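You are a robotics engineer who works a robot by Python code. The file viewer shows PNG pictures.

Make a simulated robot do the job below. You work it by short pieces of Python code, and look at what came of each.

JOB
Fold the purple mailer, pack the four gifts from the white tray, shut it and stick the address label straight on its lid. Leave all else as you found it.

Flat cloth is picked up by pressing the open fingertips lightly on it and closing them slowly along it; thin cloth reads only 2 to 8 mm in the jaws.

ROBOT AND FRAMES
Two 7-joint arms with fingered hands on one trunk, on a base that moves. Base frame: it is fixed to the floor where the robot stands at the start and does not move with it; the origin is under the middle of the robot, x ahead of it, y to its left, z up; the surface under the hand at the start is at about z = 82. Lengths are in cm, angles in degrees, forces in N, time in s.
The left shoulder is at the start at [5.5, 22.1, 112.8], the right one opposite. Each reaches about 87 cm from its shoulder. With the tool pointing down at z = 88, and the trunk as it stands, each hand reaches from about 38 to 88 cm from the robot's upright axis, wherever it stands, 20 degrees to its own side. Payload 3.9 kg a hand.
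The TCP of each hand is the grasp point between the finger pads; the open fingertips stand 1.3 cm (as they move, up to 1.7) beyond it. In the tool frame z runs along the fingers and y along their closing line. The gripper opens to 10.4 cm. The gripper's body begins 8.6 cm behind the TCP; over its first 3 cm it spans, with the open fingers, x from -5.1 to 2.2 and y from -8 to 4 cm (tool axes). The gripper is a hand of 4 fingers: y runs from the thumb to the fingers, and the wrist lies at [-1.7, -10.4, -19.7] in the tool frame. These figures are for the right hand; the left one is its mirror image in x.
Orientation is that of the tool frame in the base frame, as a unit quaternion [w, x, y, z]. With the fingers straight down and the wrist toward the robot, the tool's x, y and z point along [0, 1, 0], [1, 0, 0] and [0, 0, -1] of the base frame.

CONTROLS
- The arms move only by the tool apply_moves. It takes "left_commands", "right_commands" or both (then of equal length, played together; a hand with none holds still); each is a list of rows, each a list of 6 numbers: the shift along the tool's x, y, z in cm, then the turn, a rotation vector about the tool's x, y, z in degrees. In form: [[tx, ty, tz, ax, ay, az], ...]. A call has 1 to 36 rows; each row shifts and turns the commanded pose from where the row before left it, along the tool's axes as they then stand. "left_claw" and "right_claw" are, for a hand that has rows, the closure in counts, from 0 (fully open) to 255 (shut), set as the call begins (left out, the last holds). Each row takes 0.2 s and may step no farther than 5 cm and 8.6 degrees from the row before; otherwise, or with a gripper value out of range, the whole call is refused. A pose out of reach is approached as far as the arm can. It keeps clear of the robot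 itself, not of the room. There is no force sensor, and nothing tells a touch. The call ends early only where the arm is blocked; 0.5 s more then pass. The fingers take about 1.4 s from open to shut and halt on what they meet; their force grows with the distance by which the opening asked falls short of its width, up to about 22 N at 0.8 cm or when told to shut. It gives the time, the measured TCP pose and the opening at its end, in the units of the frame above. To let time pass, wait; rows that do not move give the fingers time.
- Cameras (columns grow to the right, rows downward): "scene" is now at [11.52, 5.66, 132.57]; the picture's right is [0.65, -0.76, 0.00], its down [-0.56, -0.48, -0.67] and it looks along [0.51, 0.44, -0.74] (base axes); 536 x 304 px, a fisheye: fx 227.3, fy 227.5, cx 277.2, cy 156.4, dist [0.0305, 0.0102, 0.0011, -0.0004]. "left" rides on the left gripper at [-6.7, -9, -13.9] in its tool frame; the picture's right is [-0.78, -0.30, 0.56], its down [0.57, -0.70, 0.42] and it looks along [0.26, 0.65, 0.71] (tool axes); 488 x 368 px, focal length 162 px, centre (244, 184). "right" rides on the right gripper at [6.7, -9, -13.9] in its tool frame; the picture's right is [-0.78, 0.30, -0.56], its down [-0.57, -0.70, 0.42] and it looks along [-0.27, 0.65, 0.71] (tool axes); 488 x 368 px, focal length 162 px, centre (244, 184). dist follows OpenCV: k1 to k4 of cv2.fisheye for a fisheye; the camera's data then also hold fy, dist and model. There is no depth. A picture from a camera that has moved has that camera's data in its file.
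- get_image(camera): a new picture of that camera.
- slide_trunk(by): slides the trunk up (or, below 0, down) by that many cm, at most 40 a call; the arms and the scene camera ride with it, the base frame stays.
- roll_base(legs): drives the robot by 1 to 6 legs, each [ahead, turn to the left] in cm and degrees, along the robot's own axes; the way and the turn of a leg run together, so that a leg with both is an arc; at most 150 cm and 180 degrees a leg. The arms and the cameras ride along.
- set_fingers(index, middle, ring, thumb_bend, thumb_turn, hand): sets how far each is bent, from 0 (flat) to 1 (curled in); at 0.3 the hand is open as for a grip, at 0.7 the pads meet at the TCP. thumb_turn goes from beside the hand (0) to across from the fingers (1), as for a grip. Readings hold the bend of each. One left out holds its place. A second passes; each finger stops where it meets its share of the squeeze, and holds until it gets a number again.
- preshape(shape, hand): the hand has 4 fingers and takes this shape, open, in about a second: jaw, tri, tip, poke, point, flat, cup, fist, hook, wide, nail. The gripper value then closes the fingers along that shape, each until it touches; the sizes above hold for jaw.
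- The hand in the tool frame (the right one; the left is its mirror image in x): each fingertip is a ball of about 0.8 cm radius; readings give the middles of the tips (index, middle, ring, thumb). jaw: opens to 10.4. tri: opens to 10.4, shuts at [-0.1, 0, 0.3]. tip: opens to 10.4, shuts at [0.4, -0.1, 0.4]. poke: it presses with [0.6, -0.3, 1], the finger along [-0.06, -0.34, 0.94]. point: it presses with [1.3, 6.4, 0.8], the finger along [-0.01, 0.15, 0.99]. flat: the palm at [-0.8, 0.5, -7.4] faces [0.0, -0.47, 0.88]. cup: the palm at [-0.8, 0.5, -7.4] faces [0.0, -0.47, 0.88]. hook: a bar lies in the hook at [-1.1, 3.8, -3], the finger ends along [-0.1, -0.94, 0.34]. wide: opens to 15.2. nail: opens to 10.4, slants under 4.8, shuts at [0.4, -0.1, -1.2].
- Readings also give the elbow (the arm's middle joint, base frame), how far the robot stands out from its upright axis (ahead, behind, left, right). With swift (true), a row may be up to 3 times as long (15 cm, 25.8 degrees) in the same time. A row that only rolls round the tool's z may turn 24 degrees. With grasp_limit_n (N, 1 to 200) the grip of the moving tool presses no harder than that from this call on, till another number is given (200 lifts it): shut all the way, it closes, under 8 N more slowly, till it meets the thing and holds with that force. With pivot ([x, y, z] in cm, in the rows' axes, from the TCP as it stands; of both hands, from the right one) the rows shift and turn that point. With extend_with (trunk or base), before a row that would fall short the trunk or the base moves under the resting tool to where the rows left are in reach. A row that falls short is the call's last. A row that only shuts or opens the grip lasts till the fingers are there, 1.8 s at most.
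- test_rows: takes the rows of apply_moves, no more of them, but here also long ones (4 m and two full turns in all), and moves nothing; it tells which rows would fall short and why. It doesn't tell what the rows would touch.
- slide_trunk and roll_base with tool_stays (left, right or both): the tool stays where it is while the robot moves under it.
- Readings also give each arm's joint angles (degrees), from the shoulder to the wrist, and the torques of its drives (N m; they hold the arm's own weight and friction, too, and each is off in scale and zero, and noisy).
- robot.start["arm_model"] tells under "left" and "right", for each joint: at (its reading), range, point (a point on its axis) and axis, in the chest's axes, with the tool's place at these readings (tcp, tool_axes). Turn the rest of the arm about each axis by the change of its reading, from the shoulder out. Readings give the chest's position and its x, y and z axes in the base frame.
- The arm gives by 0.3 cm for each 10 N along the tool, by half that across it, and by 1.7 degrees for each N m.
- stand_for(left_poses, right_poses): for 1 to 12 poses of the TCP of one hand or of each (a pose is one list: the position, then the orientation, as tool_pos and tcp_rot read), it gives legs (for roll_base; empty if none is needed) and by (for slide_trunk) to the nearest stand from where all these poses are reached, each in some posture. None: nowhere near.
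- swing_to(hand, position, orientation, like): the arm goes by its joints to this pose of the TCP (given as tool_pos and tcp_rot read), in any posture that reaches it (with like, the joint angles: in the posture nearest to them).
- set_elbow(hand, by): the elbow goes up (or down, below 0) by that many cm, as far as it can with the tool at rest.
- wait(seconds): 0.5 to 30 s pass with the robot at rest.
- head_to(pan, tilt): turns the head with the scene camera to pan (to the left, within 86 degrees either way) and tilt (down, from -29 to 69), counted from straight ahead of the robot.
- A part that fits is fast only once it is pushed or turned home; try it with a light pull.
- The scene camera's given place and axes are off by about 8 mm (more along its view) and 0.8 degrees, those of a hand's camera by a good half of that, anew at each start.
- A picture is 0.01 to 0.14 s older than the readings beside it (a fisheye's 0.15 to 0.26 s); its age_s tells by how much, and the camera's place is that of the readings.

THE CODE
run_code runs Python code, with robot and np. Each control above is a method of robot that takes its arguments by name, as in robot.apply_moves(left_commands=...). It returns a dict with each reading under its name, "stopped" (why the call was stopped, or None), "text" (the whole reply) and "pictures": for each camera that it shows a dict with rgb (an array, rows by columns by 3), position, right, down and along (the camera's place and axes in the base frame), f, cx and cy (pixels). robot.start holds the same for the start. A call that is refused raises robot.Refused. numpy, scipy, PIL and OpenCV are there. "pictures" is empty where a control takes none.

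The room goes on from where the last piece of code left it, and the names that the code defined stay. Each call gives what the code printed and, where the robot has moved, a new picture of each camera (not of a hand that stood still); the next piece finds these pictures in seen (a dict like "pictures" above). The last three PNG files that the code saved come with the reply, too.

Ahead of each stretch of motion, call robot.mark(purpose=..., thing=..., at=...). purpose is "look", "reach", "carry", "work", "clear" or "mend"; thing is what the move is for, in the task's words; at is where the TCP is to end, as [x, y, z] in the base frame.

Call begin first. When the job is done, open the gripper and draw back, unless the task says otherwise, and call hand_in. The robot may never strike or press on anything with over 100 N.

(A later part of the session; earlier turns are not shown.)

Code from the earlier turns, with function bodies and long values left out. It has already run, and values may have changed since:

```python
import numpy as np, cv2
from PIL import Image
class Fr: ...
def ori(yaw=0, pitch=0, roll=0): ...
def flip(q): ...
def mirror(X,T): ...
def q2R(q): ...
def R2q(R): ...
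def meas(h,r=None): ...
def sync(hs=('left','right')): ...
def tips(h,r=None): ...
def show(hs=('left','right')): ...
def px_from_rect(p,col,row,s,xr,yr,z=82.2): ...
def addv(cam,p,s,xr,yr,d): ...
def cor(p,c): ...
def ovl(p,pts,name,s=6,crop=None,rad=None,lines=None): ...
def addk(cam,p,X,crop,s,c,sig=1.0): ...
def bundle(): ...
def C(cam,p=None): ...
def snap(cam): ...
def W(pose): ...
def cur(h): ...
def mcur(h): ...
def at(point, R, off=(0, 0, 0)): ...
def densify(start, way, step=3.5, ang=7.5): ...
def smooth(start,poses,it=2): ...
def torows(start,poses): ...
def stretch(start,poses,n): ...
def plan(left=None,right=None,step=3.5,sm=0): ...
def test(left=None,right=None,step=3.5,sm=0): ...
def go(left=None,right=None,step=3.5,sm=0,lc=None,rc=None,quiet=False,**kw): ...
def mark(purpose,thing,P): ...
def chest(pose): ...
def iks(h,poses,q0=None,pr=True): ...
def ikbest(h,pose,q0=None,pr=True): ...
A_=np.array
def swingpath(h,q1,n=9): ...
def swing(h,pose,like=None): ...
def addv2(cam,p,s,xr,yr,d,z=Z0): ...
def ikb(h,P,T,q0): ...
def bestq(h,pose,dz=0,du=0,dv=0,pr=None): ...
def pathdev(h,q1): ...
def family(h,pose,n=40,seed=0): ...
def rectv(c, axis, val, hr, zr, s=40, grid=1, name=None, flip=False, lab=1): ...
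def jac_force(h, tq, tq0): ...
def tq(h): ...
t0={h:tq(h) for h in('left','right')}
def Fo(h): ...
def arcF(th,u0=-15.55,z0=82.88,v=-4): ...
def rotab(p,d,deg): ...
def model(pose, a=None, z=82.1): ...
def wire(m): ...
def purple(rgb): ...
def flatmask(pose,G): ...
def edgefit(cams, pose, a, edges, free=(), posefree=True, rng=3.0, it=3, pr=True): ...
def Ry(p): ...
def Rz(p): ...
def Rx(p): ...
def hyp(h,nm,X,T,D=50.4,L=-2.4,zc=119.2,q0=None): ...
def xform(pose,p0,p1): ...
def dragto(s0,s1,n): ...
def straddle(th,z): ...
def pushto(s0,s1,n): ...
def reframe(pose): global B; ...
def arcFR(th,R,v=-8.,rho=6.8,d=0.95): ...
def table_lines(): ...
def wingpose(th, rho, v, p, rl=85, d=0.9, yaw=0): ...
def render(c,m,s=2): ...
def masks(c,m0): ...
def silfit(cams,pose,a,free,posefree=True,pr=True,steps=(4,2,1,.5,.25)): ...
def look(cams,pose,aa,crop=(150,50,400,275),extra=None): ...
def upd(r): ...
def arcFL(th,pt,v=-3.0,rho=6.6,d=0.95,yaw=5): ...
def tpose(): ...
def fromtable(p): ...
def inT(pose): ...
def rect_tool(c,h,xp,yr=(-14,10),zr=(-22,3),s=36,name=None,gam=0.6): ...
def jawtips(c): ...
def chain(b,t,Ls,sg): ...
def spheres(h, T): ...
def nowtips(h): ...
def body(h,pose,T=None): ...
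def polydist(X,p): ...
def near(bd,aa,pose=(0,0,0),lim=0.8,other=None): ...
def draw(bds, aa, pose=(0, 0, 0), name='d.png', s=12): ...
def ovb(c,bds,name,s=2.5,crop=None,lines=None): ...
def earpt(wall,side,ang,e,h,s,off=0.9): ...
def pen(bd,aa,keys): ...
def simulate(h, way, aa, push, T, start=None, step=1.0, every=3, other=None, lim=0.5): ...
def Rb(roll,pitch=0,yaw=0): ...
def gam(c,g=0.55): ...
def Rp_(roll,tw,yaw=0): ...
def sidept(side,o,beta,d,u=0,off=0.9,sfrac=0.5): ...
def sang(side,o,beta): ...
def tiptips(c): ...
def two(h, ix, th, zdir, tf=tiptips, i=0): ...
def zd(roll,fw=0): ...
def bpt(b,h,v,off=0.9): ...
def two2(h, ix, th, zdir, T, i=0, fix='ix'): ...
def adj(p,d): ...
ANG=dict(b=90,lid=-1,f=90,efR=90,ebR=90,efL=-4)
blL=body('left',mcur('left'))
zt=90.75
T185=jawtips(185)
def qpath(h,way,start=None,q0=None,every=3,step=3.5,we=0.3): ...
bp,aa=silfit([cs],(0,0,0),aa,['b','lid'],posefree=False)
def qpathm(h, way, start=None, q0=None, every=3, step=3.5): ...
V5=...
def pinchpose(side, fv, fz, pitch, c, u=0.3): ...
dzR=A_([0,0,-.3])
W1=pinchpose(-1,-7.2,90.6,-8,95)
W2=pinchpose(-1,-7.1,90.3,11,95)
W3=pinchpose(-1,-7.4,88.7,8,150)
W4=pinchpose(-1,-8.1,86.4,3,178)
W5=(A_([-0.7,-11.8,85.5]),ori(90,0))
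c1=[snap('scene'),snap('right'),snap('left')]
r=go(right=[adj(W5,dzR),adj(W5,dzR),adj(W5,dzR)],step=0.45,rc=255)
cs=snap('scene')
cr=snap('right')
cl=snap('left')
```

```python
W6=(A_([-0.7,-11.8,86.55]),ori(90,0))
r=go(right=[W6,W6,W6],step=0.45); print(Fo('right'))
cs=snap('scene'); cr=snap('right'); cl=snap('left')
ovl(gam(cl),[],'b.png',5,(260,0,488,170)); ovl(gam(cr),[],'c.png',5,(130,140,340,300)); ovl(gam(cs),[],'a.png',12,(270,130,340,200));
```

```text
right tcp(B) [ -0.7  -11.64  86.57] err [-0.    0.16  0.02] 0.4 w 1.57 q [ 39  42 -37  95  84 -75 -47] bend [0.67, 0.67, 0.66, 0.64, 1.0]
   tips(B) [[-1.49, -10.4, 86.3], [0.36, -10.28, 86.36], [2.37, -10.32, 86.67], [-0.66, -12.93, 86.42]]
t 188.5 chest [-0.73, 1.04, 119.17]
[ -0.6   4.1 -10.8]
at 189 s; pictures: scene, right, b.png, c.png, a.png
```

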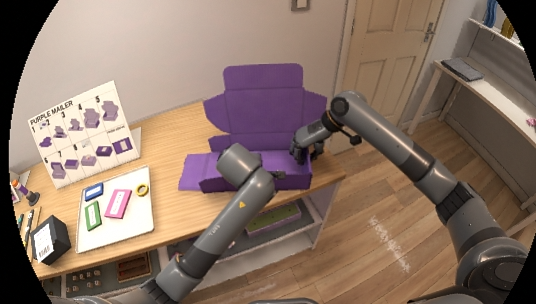

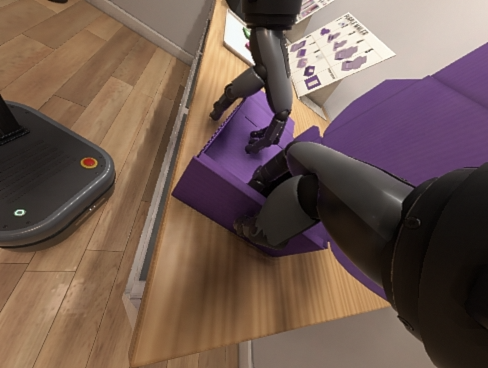

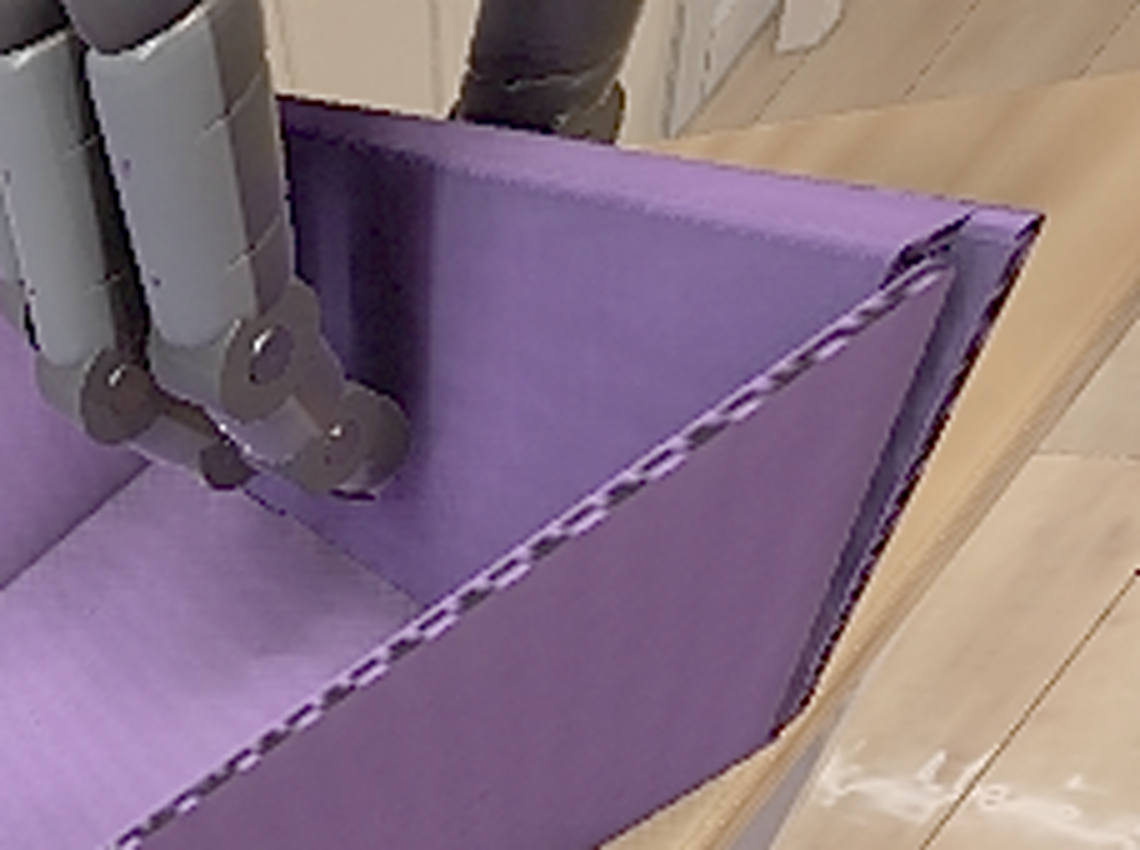

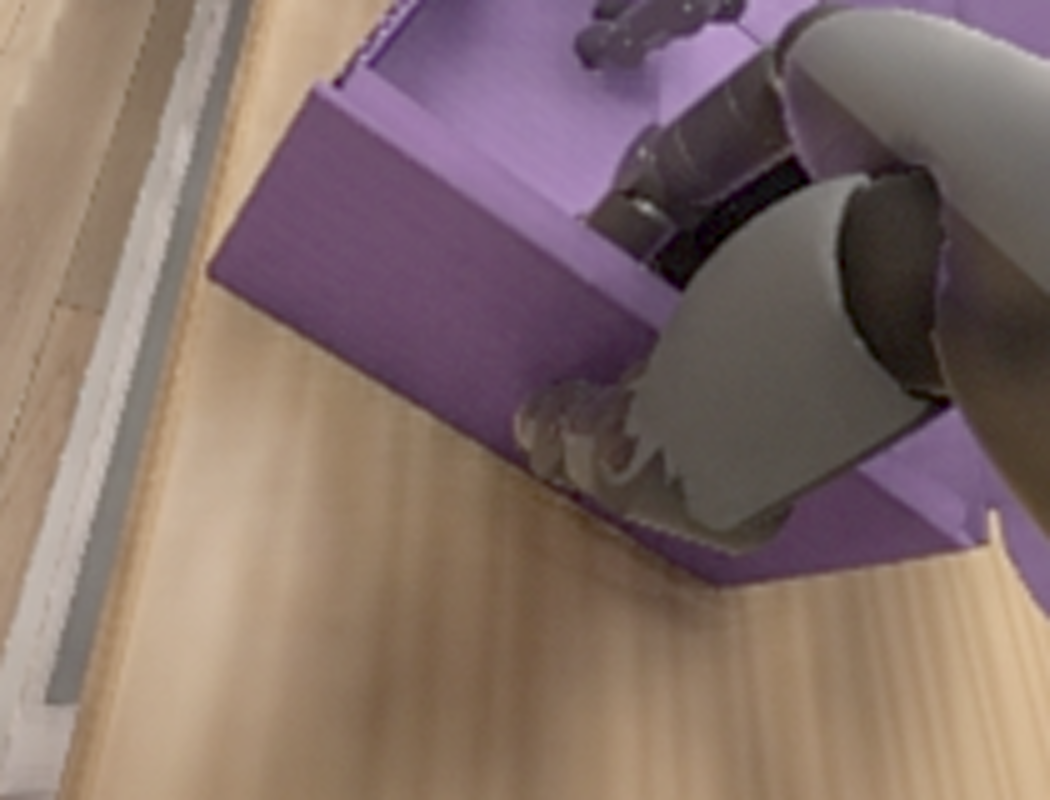

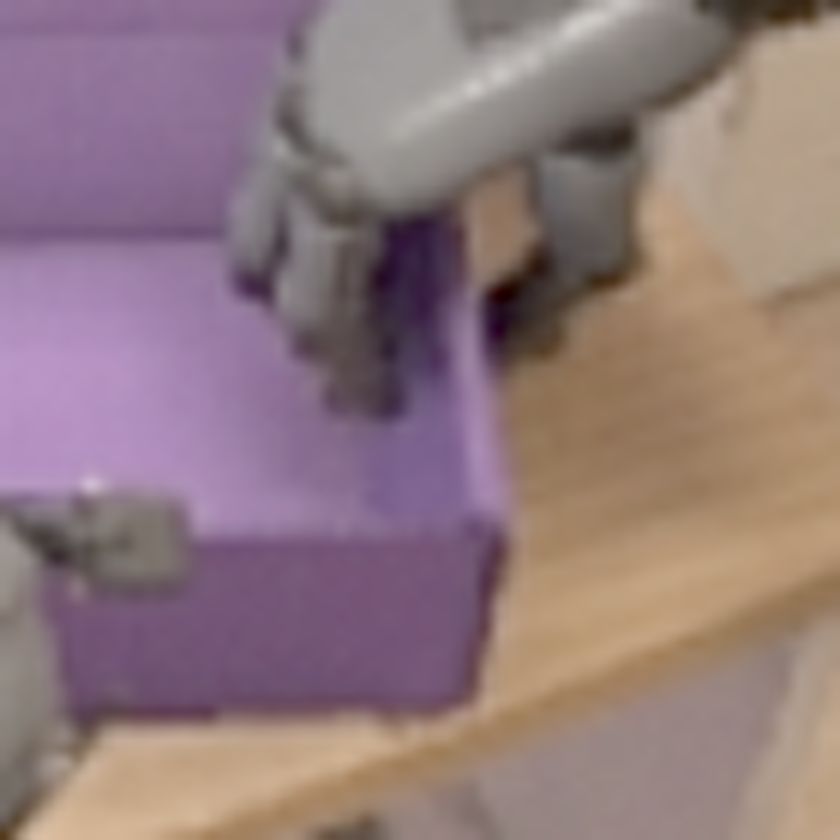

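```python
W7=(A_([-0.7,-11.55,84.0]),ori(90,-2)); W8=(A_([-0.7,-11.7,84.3]),ori(90,-2))
go(right=[(A_([-0.7,-11.6,86.2]),ori(90,0)),W7],step=0.8,rc=205)
r=go(right=[W8]*4,step=0.45,rc=255); print(Fo('right'))
cs=snap('scene'); cr=snap('right'); cl=snap('left')
ovl(gam(cl),[],'b.png',5,(260,0,488,170)); ovl(gam(cr),[],'c.png',5,(130,140,340,300)); ovl(gam(cs),[],'a.png',12,(270,130,340,200));
```

```text
right tcp(B) [ -0.53 -11.43  84.33] err [0.17 0.12 0.33] 0.2 w 2.05 q [ 39  40 -39  93  81 -73 -47] bend [0.66, 0.67, 0.66, 0.61, 1.0]
   tips(B) [[-1.3, -9.98, 83.97], [0.54, -10.09, 84.08], [2.57, -9.9, 84.38], [-0.38, -13.13, 84.2]]
t 190.4 chest [-0.74, 1.03, 119.17]
right tcp(B) [ -0.61 -11.46  84.51] err [0.09 0.24 0.21] 0.3 w 0.78 q [ 39  41 -39  94  81 -74 -47] bend [0.7, 0.7, 0.7, 0.64, 1.0]
   tips(B) [[-1.34, -10.88, 84.07], [0.53, -10.78, 84.16], [2.34, -10.82, 84.35], [-0.61, -12.97, 84.39]]
t 191.6 chest [-0.74, 1.07, 119.17]
[-0.1  4.3 -5.5]
at 192 s; pictures: scene, right, b.png, c.png, a.png
```

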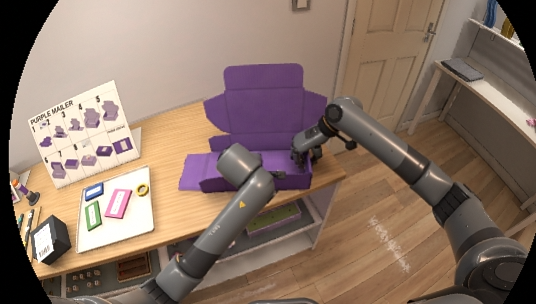

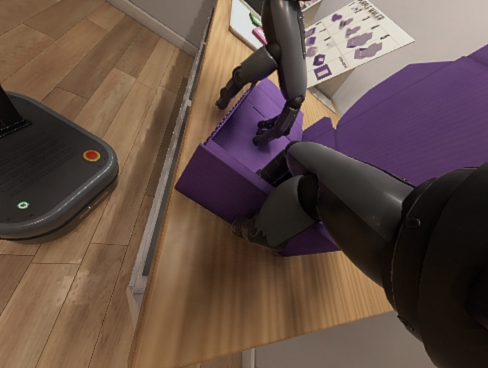

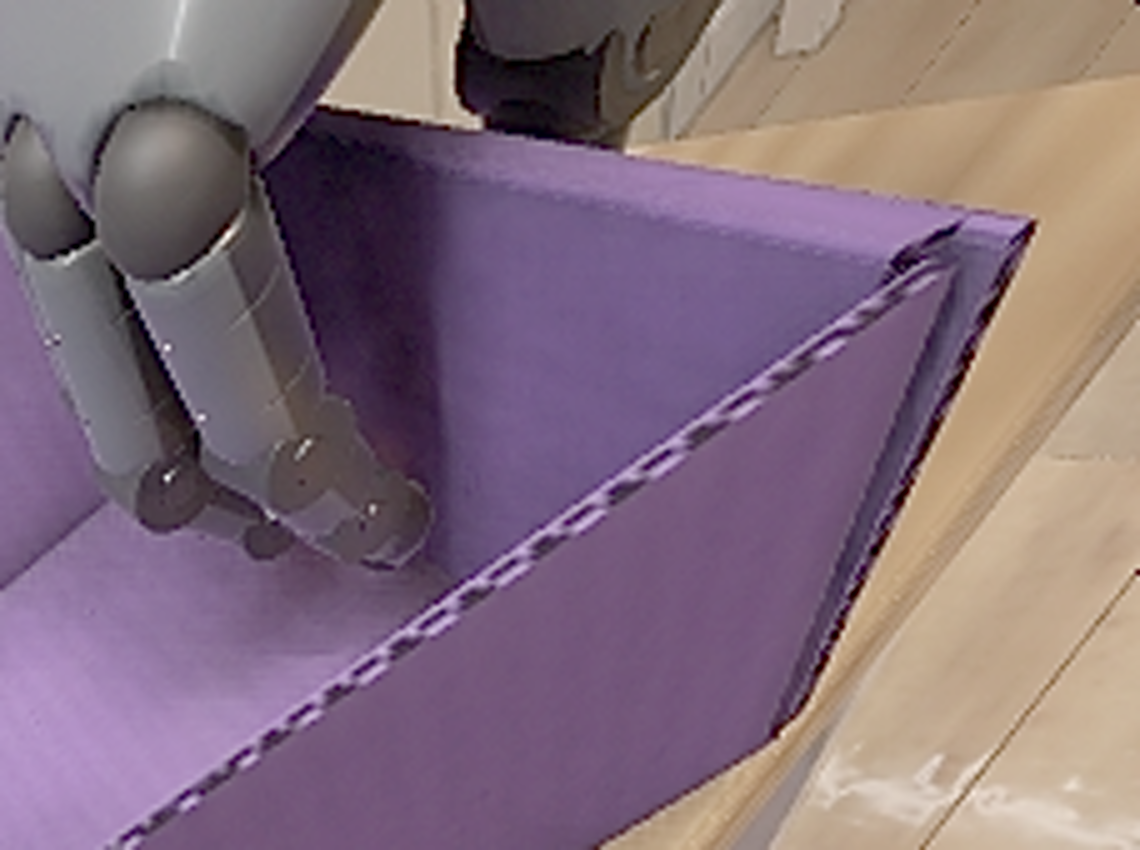

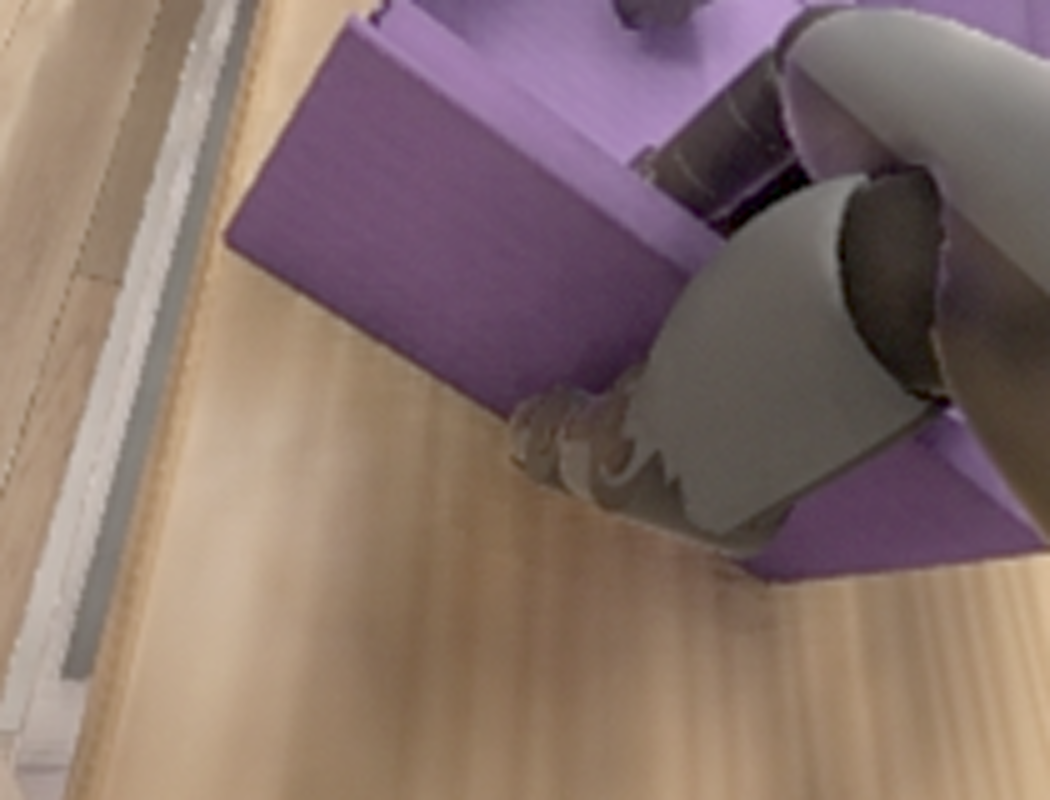

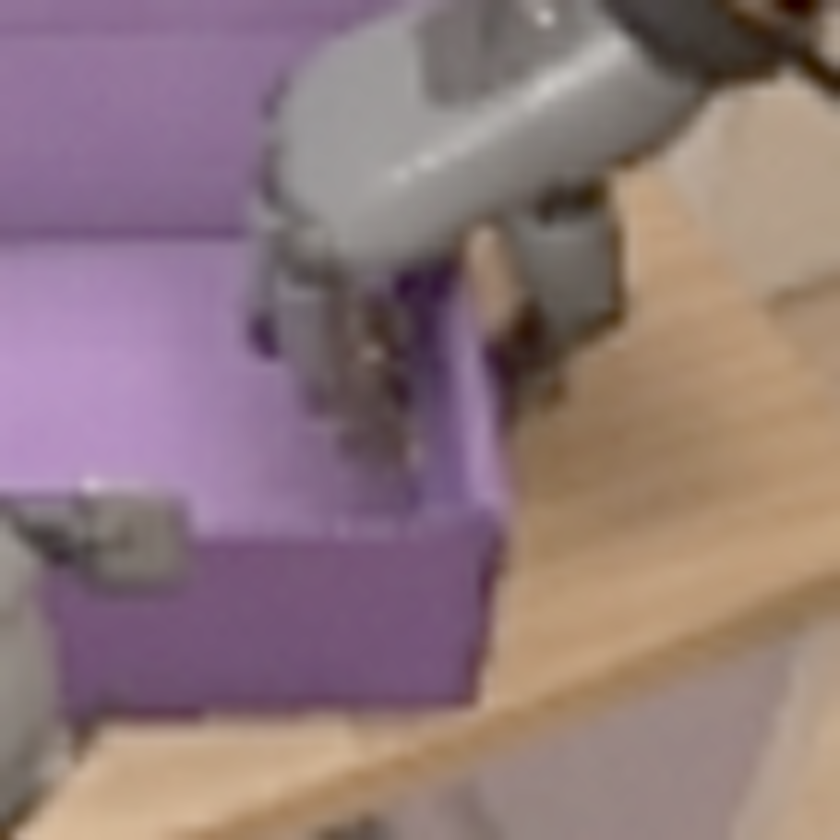

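```python
T118L=jawtips(118)*[-1,1,1]; brR=body('right',mcur('right')); SEAT=dict(ANG,b=85,f=87,oR=90,sR=90,iR=90)
top=at(A_([-5.6,-11.55,91.9]),ori(0,16),T118L[0])
wl=[(A_([-6.7,3.4,84.3]),ori(0,-3)),(A_([-7.6,2.0,89.5]),ori(0,6)),(A_([-8.6,-4,91.6]),ori(0,14)),top]
simulate('left',wl,SEAT,{},118,other=brR,every=4,lim=1.0,start=mcur('left'))
dn=(top[0]+[0,0,-2.6],top[1])
print(near(body('left',(top[0]+[0,0,-1.0],top[1]),118),SEAT,other=brR,lim=1.5))
test(left=wl+[dn]); qpathm('left',wl+[dn]);
```

```text
0 [-6.7  3.4 84.3] {} {'base': (0.7, 'mid3'), 'f': (0.8, 'th1'), 'table': (0.9, 'mid3')}
4 [-7.3  2.5 87.8] {} {}
8 [-7.9  0.3 90.1] {} {}
12 [-8.5 -3.1 91.3] {} {}
16 [-8.8 -6.8 91.5] {} {'hand': (1.5, 'ix3', 'palm')}
20 [ -9.1 -10.6  91.3] {} {'hand': (1.3, 'mid2', 'palm')}
{'efR': (0.5, 'ix3'), 'oR': (0.3, 'ix3'), 'sR': (0.1, 'ix3'), 'iR': (0.1, 'ix3'), 'hand': (1.2, 'mid2', 'palm')}
8 rows: every row is in reach
left fingertips at the last pose, as now bent (base frame): [[51.0, -4.7, 89.2], [50.9, -2.6, 89.3], [50.1, -0.6, 89.4], [43.5, -4.2, 87.1]]
   0 [ 12  12 -39 113  -6 -88  42] 0.0
   3 [ 12  11 -48 119 -20 -88  48] 0.0
   6 [ 17   2 -59 108 -31 -88  58] 0.0
   7 [ 16   3 -60 106 -32 -85  61] 0.0
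at 192 s; pictures: scene
```

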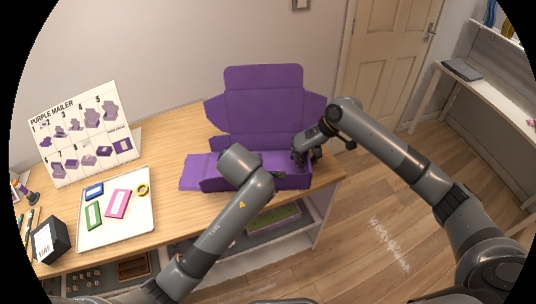

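```python
mark('reach','top of the right side wall of the purple mailer',top[0])
top=at(A_([-5.7,-11.65,91.8]),ori(0,16),T118L[0]); wl[-1]=top
go(left=wl,sm=1); show(('right',))
cs=snap('scene'); cr=snap('right'); cl=snap('left')
ovl(gam(cr),[],'a.png',6,(150,100,330,250),lines=wire(model((0,0,0),SEAT))); ovl(gam(cl),[],'b.png',2.5,lines=wire(model((0,0,0),SEAT)));
```

```text
left tcp(B) [ -9.23 -10.74  91.23] err [-0.03 -0.05  0.07] 0.7 w 5.65 q [ 25   8 -63 110 -24 -92  66] bend [0.49, 0.48, 0.48, 0.48, 1.0]
   tips(B) [[-5.63, -11.81, 91.8], [-5.67, -9.65, 91.83], [-5.73, -7.48, 92.1], [-12.67, -10.79, 89.9]]
t 193.6 chest [-0.69, 1.01, 119.3]
right tcp(B) [ -0.45 -11.65  84.46] err [0.25 0.05 0.16] 0.2 w 0.28 q [ 39  41 -39  94  82 -74 -47] bend [0.7, 0.71, 0.71, 0.64, 1.0]
   tips(B) [[-1.13, -11.17, 84.02], [0.58, -11.06, 84.14], [2.53, -11.12, 84.42], [-0.45, -13.16, 84.34]]
t 193.6 chest [-0.69, 1.01, 119.3]
at 194 s; pictures: scene, right, left, a.png, b.png
```

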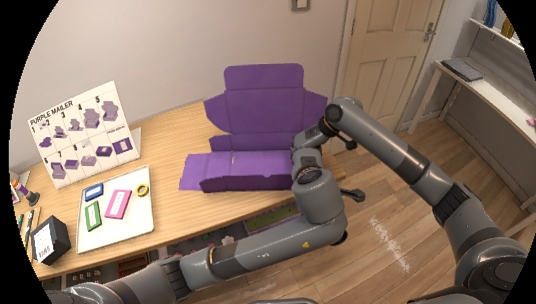

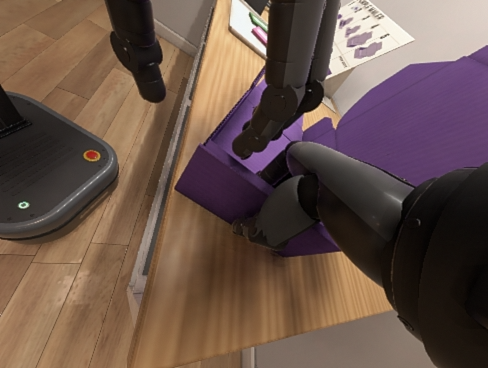

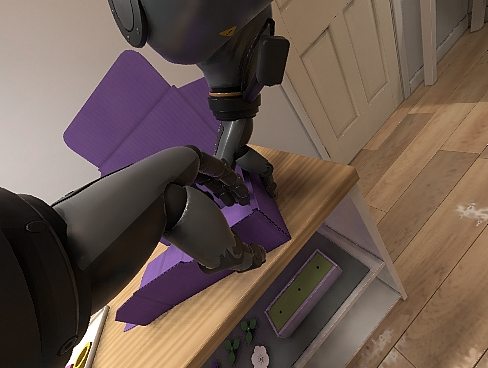

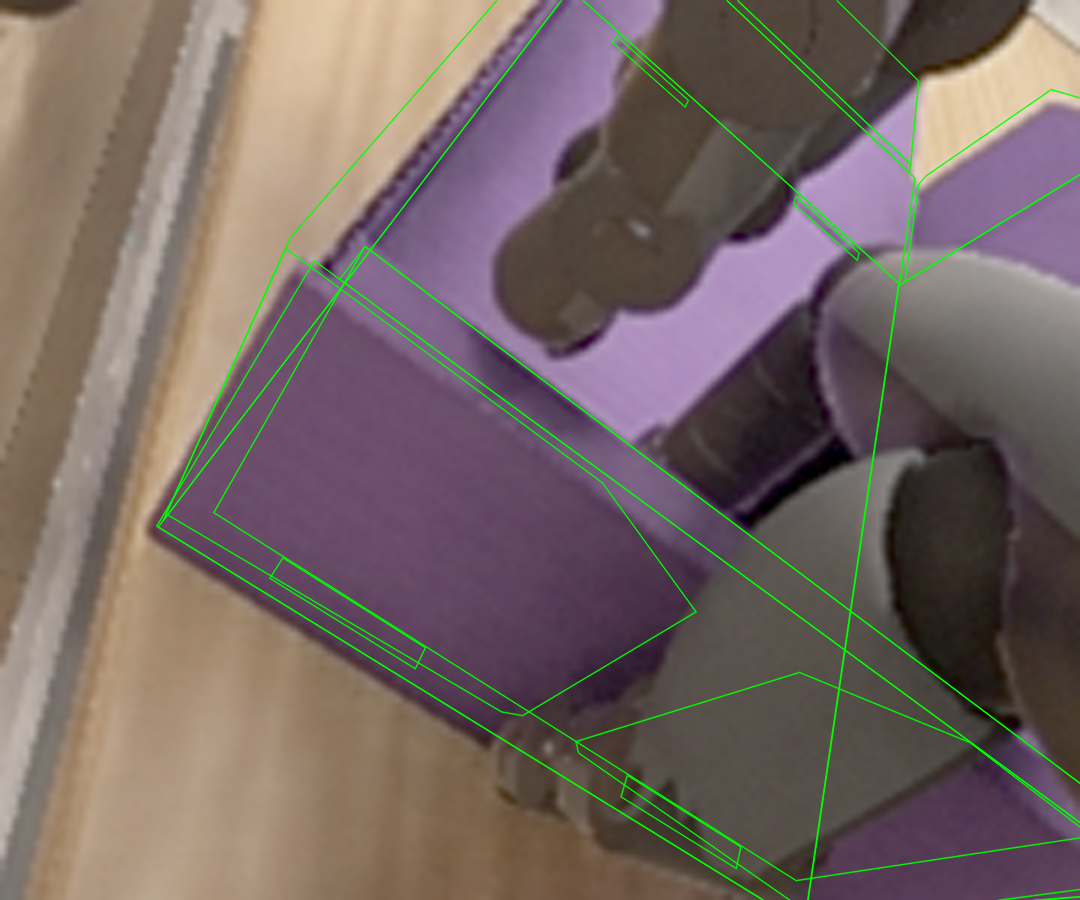

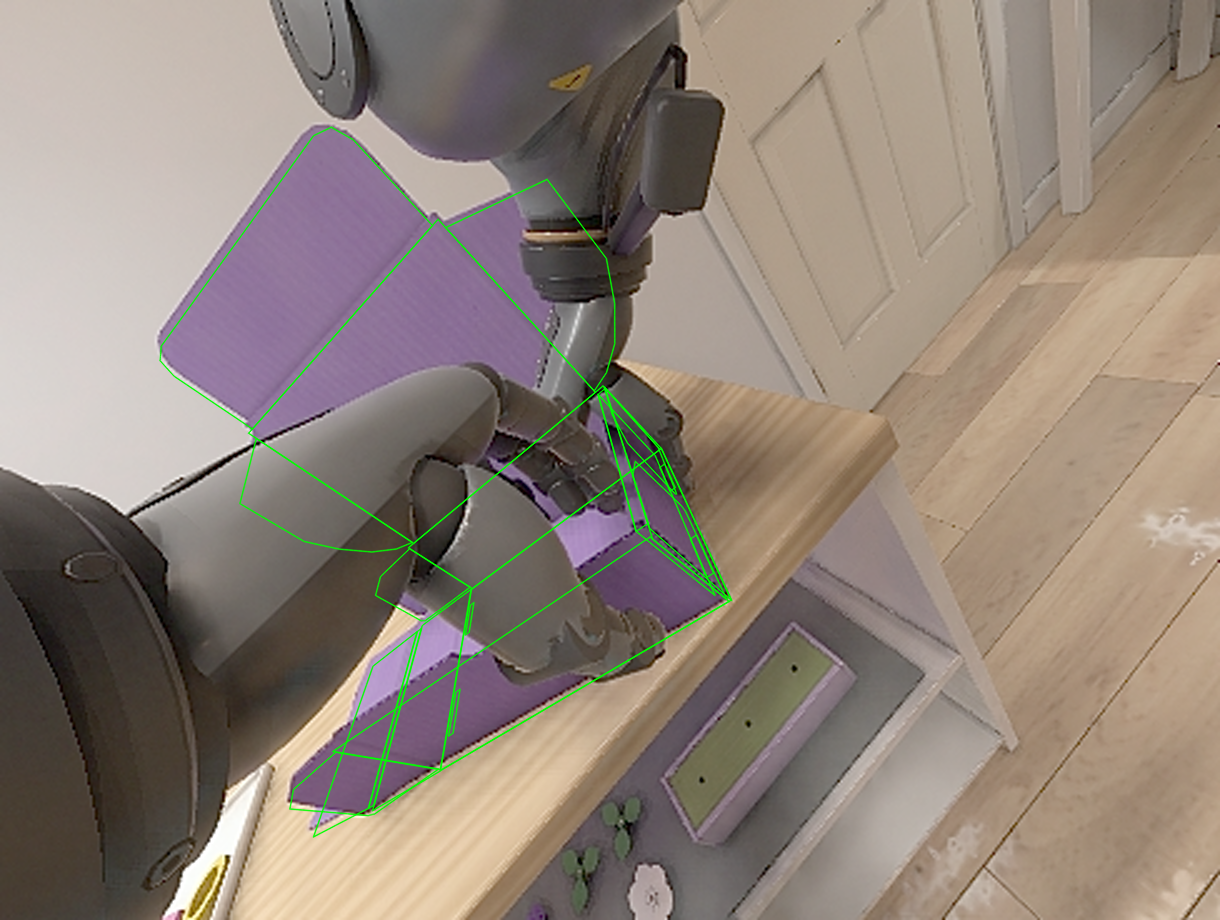

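```python
t0['left']=tq('left'); dn=(top[0]+[0,-.05,-2.5],top[1]); c0=cr
mark('work','top of the right side wall of the purple mailer',dn[0])
r=go(left=[dn],step=0.5); print(Fo('left')); show(('right',)); print([k for k in r if k not in robot.start], r['text'][-200:])
cs=snap('scene'); cr=snap('right'); cl=snap('left')
ovl(gam(c0),[],'a.png',14,(185,125,265,195)); ovl(gam(cr),[],'b.png',14,(185,125,265,195));
```

```text
left tcp(B) [ -9.47 -10.98  90.17] err [-0.27 -0.25  1.51] 2.2 w 5.75 q [ 24   9 -65 108 -27 -89  68] bend [0.47, 0.48, 0.48, 0.48, 1.0]
   tips(B) [[-5.89, -12.1, 90.96], [-5.94, -9.89, 90.9], [-6.01, -7.71, 91.14], [-12.85, -11.06, 88.7]]
t 195.3 chest [-0.94, 1.12, 119.28]
[-3.3  1.7 25.4]
right tcp(B) [ -0.46 -11.63  84.43] err [0.24 0.07 0.13] 0.2 w 0.28 q [ 39  41 -39  93  81 -74 -48] bend [0.7, 0.7, 0.71, 0.64, 1.0]
   tips(B) [[-1.14, -11.15, 83.99], [0.6, -11.06, 84.0], [2.52, -11.1, 84.4], [-0.46, -13.14, 84.31]]
t 195.3 chest [-0.94, 1.12, 119.28]
["left joints allow a turn about the tool's z of"]  4.7]
stands out: [62.6, 23.5, 30.0, 45.4]
chest position: [-0.94, 1.12, 119.28]
chest axes: [[0.9966, 0.0825, 0.0024], [-0.0825, 0.9966, -0.0006], [-0.0025, 0.0004, 1.0]]
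head pan, tilt: [-4.1, 50.1]
at 195 s; pictures: scene, left, a.png, b.png
```

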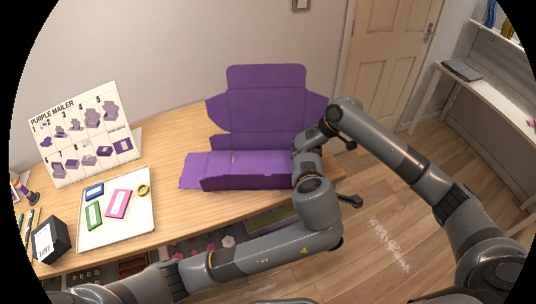

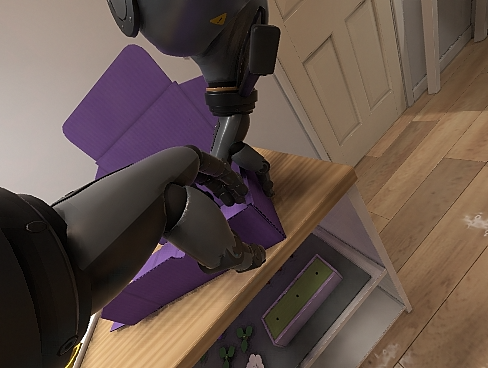

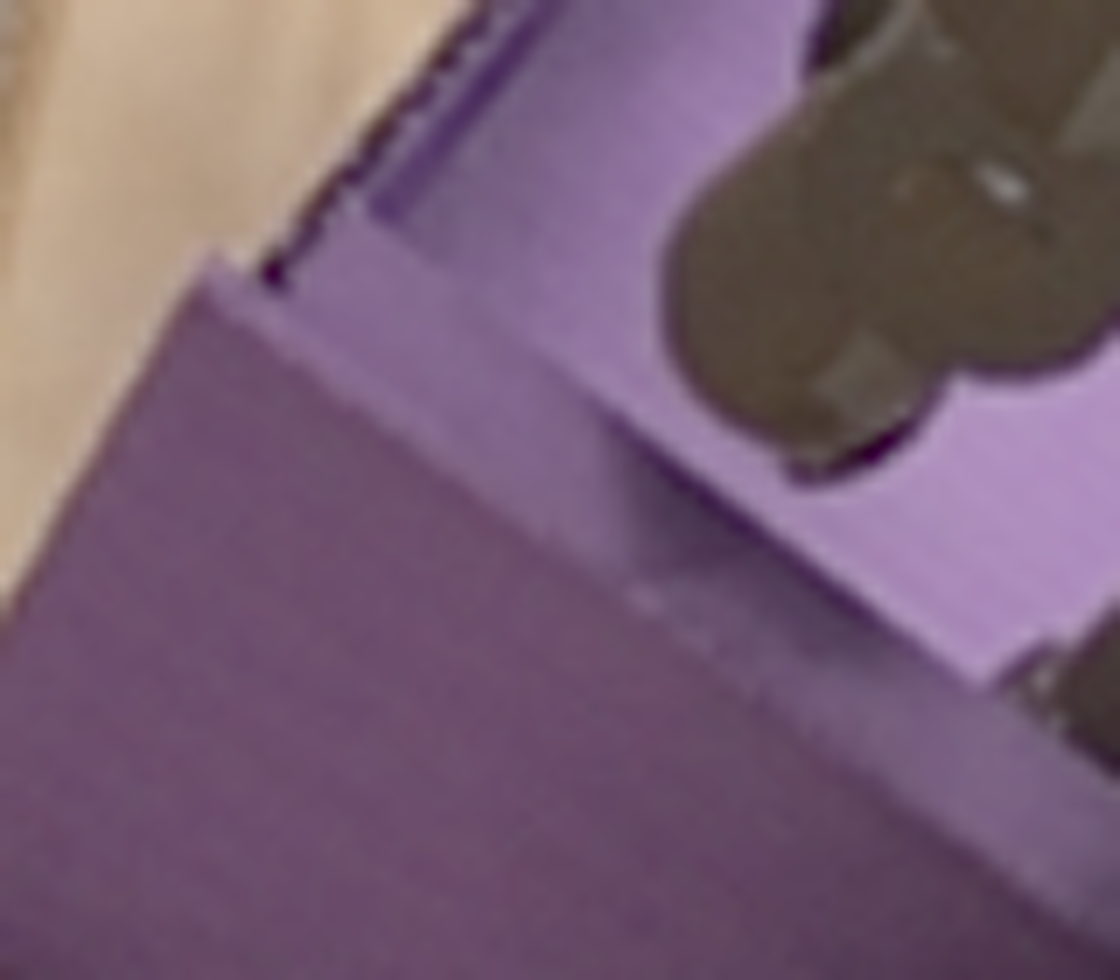

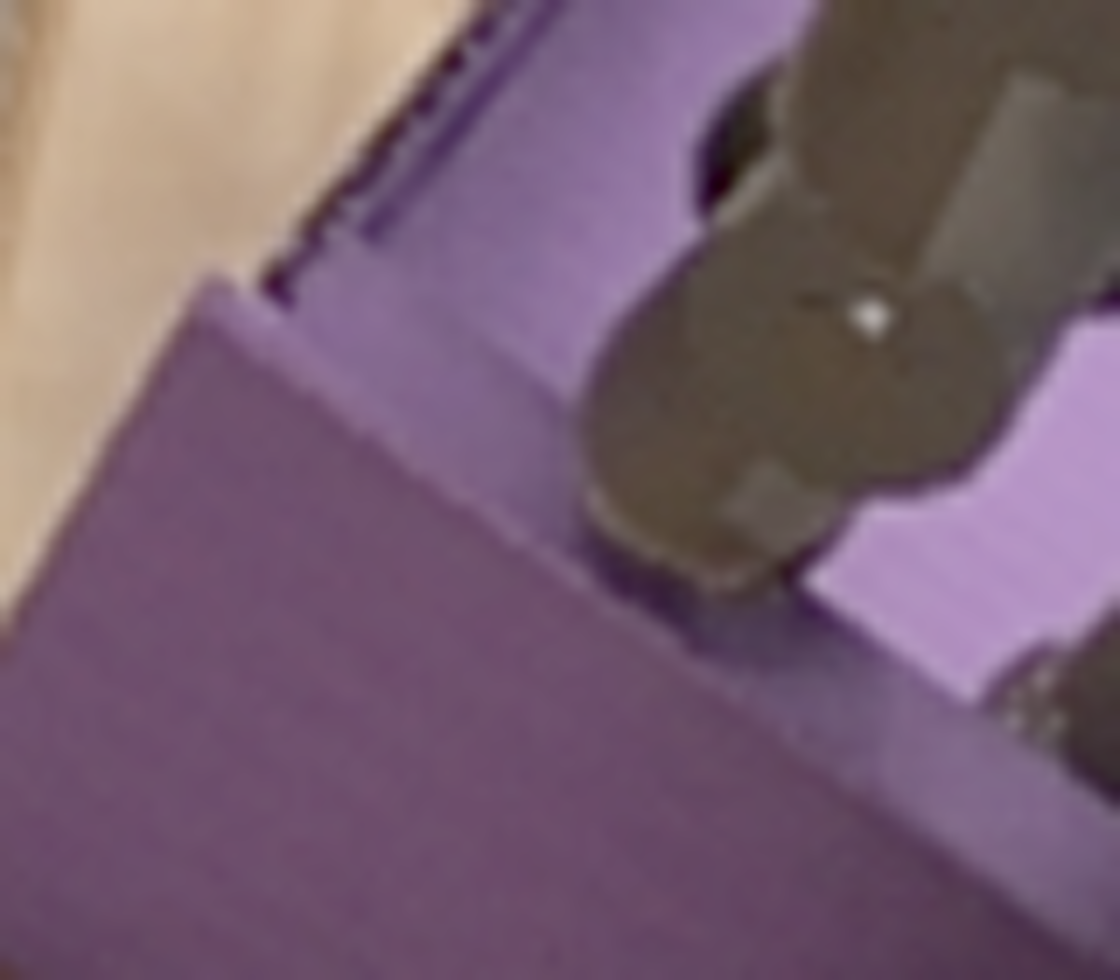

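```python
dn2=(dn[0]+[0,.75,-.35],dn[1]); c0=cr
r=go(left=[dn2],step=0.3); print(Fo('left')); show(('right',))
cs=snap('scene'); cr=snap('right'); cl=snap('left')
ovl(gam(cr),[],'b.png',14,(185,125,265,195));
def stack(cams,crop,s,name,g=.55):
    ims=[ovl(gam(c,g),[],None,s,crop) for c in cams]; Image.fromarray(np.hstack(ims)).save(name)
stack([c0,cr],(300,205,345,260),14,'a.png')
```

```text
left tcp(B) [ -9.51 -10.7   89.89] err [-0.31 -0.72  1.58] 3.2 w 5.8 q [ 24  11 -65 110 -26 -88  69] bend [0.47, 0.48, 0.48, 0.48, 1.0]
   tips(B) [[-5.74, -11.72, 90.69], [-5.97, -9.65, 90.66], [-6.01, -7.48, 90.88], [-12.87, -10.73, 88.38]]
t 196.4 chest [-0.87, 0.92, 119.28]
[-3.8 -5.6 30.7]
right tcp(B) [ -0.47 -11.61  84.42] err [0.23 0.09 0.12] 0.3 w 0.29 q [ 39  41 -39  93  81 -74 -48] bend [0.7, 0.7, 0.7, 0.64, 1.0]
   tips(B) [[-1.18, -10.99, 84.02], [0.59, -11.04, 83.99], [2.51, -11.08, 84.39], [-0.4, -13.01, 84.29]]
t 196.4 chest [-0.87, 0.92, 119.28]
at 196 s; pictures: scene, left, b.png, a.png
```

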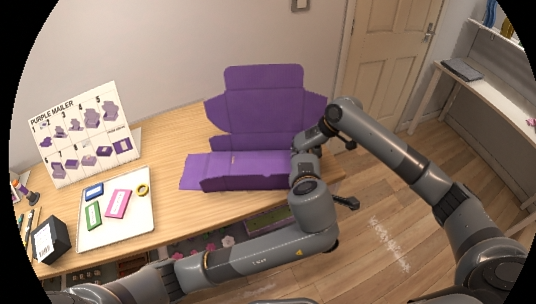

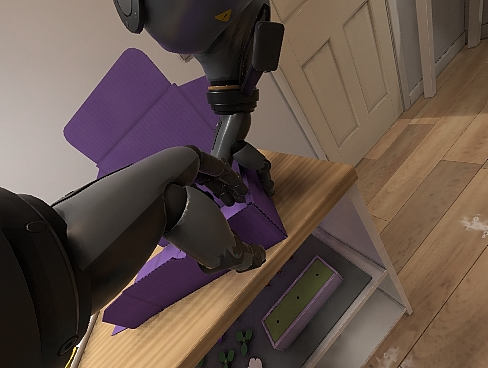

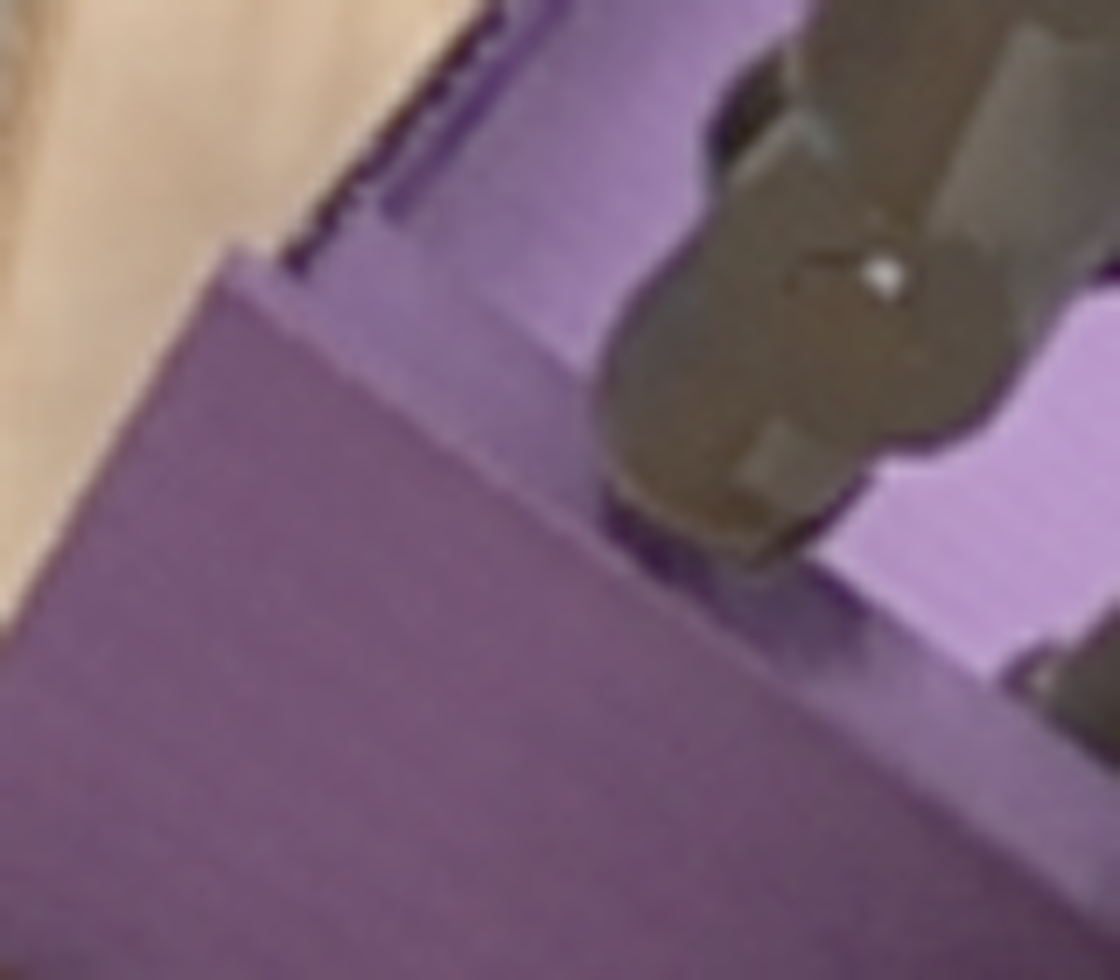

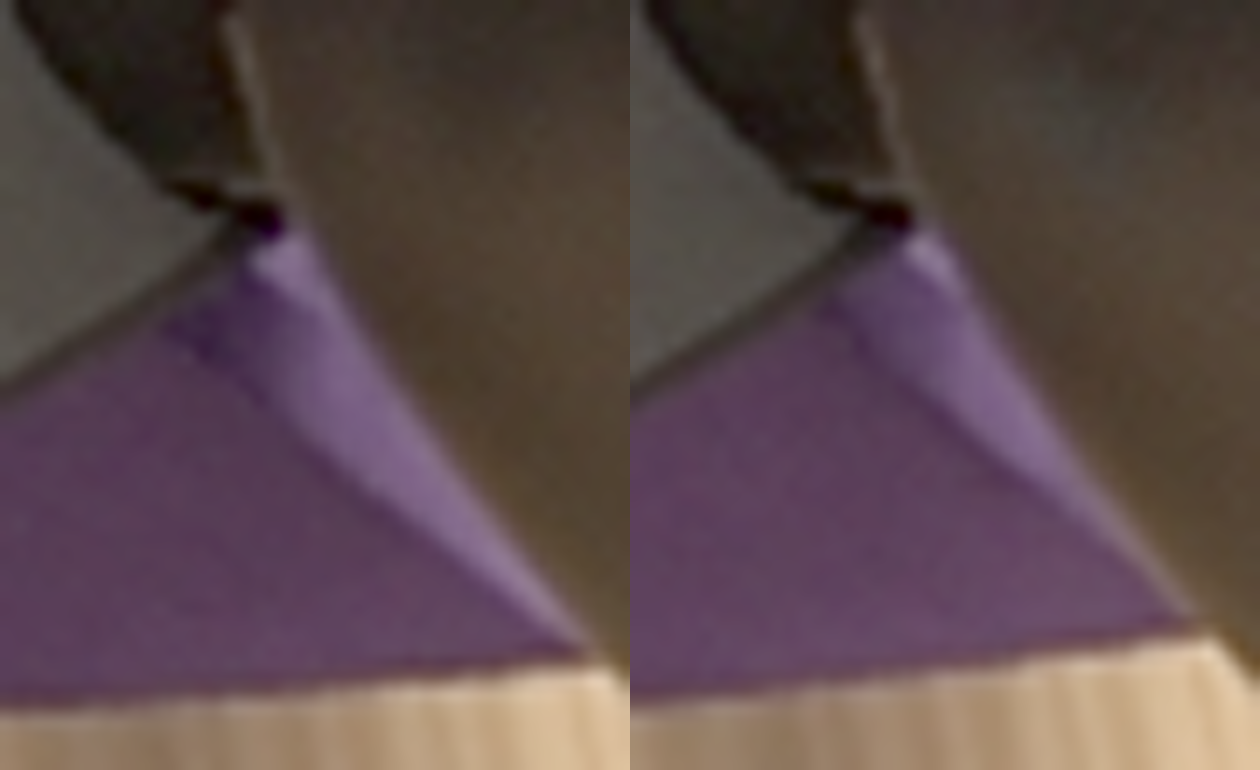

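```python
wl=[(A_([-9.4,-10.3,92.5]),ori(0,15)),(A_([-10,-3,94]),ori(-3,12,-6)),(A_([-9.5,7,93]),ori(-6,6,-18))]
wr=[(A_([-0.6,-11.6,84.6]),ori(90,-2),0.15),(A_([-0.6,-11.4,88]),ori(90,-1)),(A_([-0.6,-10.2,92.5]),ori(90,0))]
mark('clear','right side wall of the purple mailer',wr[-1][0])
go(left=wl,right=wr,rc=110,lc=60)
cs=snap('scene'); cr=snap('right'); cl=snap('left')
bp,aa=silfit([cs],(0,0,0),SEAT,['b','lid'])
ovl(gam(cl),[],'a.png',5,(260,0,488,190)); ovl(gam(cs),[],'b.png',6,(170,55,350,205),lines=wire(model(bp,aa))); ovl(gam(cr),[],'c.png',2.5);
```

```text
left tcp(B) [-9.54  6.78 93.14] err [-0.04 -0.22  0.14] 0.4 w 8.09 q [  4  30 -29 137  15 -78  46] bend [0.39, 0.39, 0.39, 0.39, 0.99]
   tips(B) [[-4.88, 5.28, 93.64], [-4.61, 7.35, 92.92], [-4.43, 9.65, 92.52], [-14.44, 7.07, 92.34]]
right tcp(B) [ -0.53 -10.2   92.65] err [0.07 0.   0.15] 0.2 w 5.9 q [ 43  43 -34  99  85 -79 -40] bend [0.47, 0.47, 0.47, 0.48, 1.0]
   tips(B) [[-1.53, -6.51, 92.22], [0.53, -6.43, 92.33], [2.75, -6.41, 92.54], [-0.57, -14.0, 92.36]]
t 199.1 chest [-0.71, 1.01, 119.26]
pose [ 0.38 -0.12 -0.3 ] {'b': 85.5, 'lid': -1.7} cost 1893
at 199 s; pictures: scene, right, left, a.png, b.png, c.png
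```

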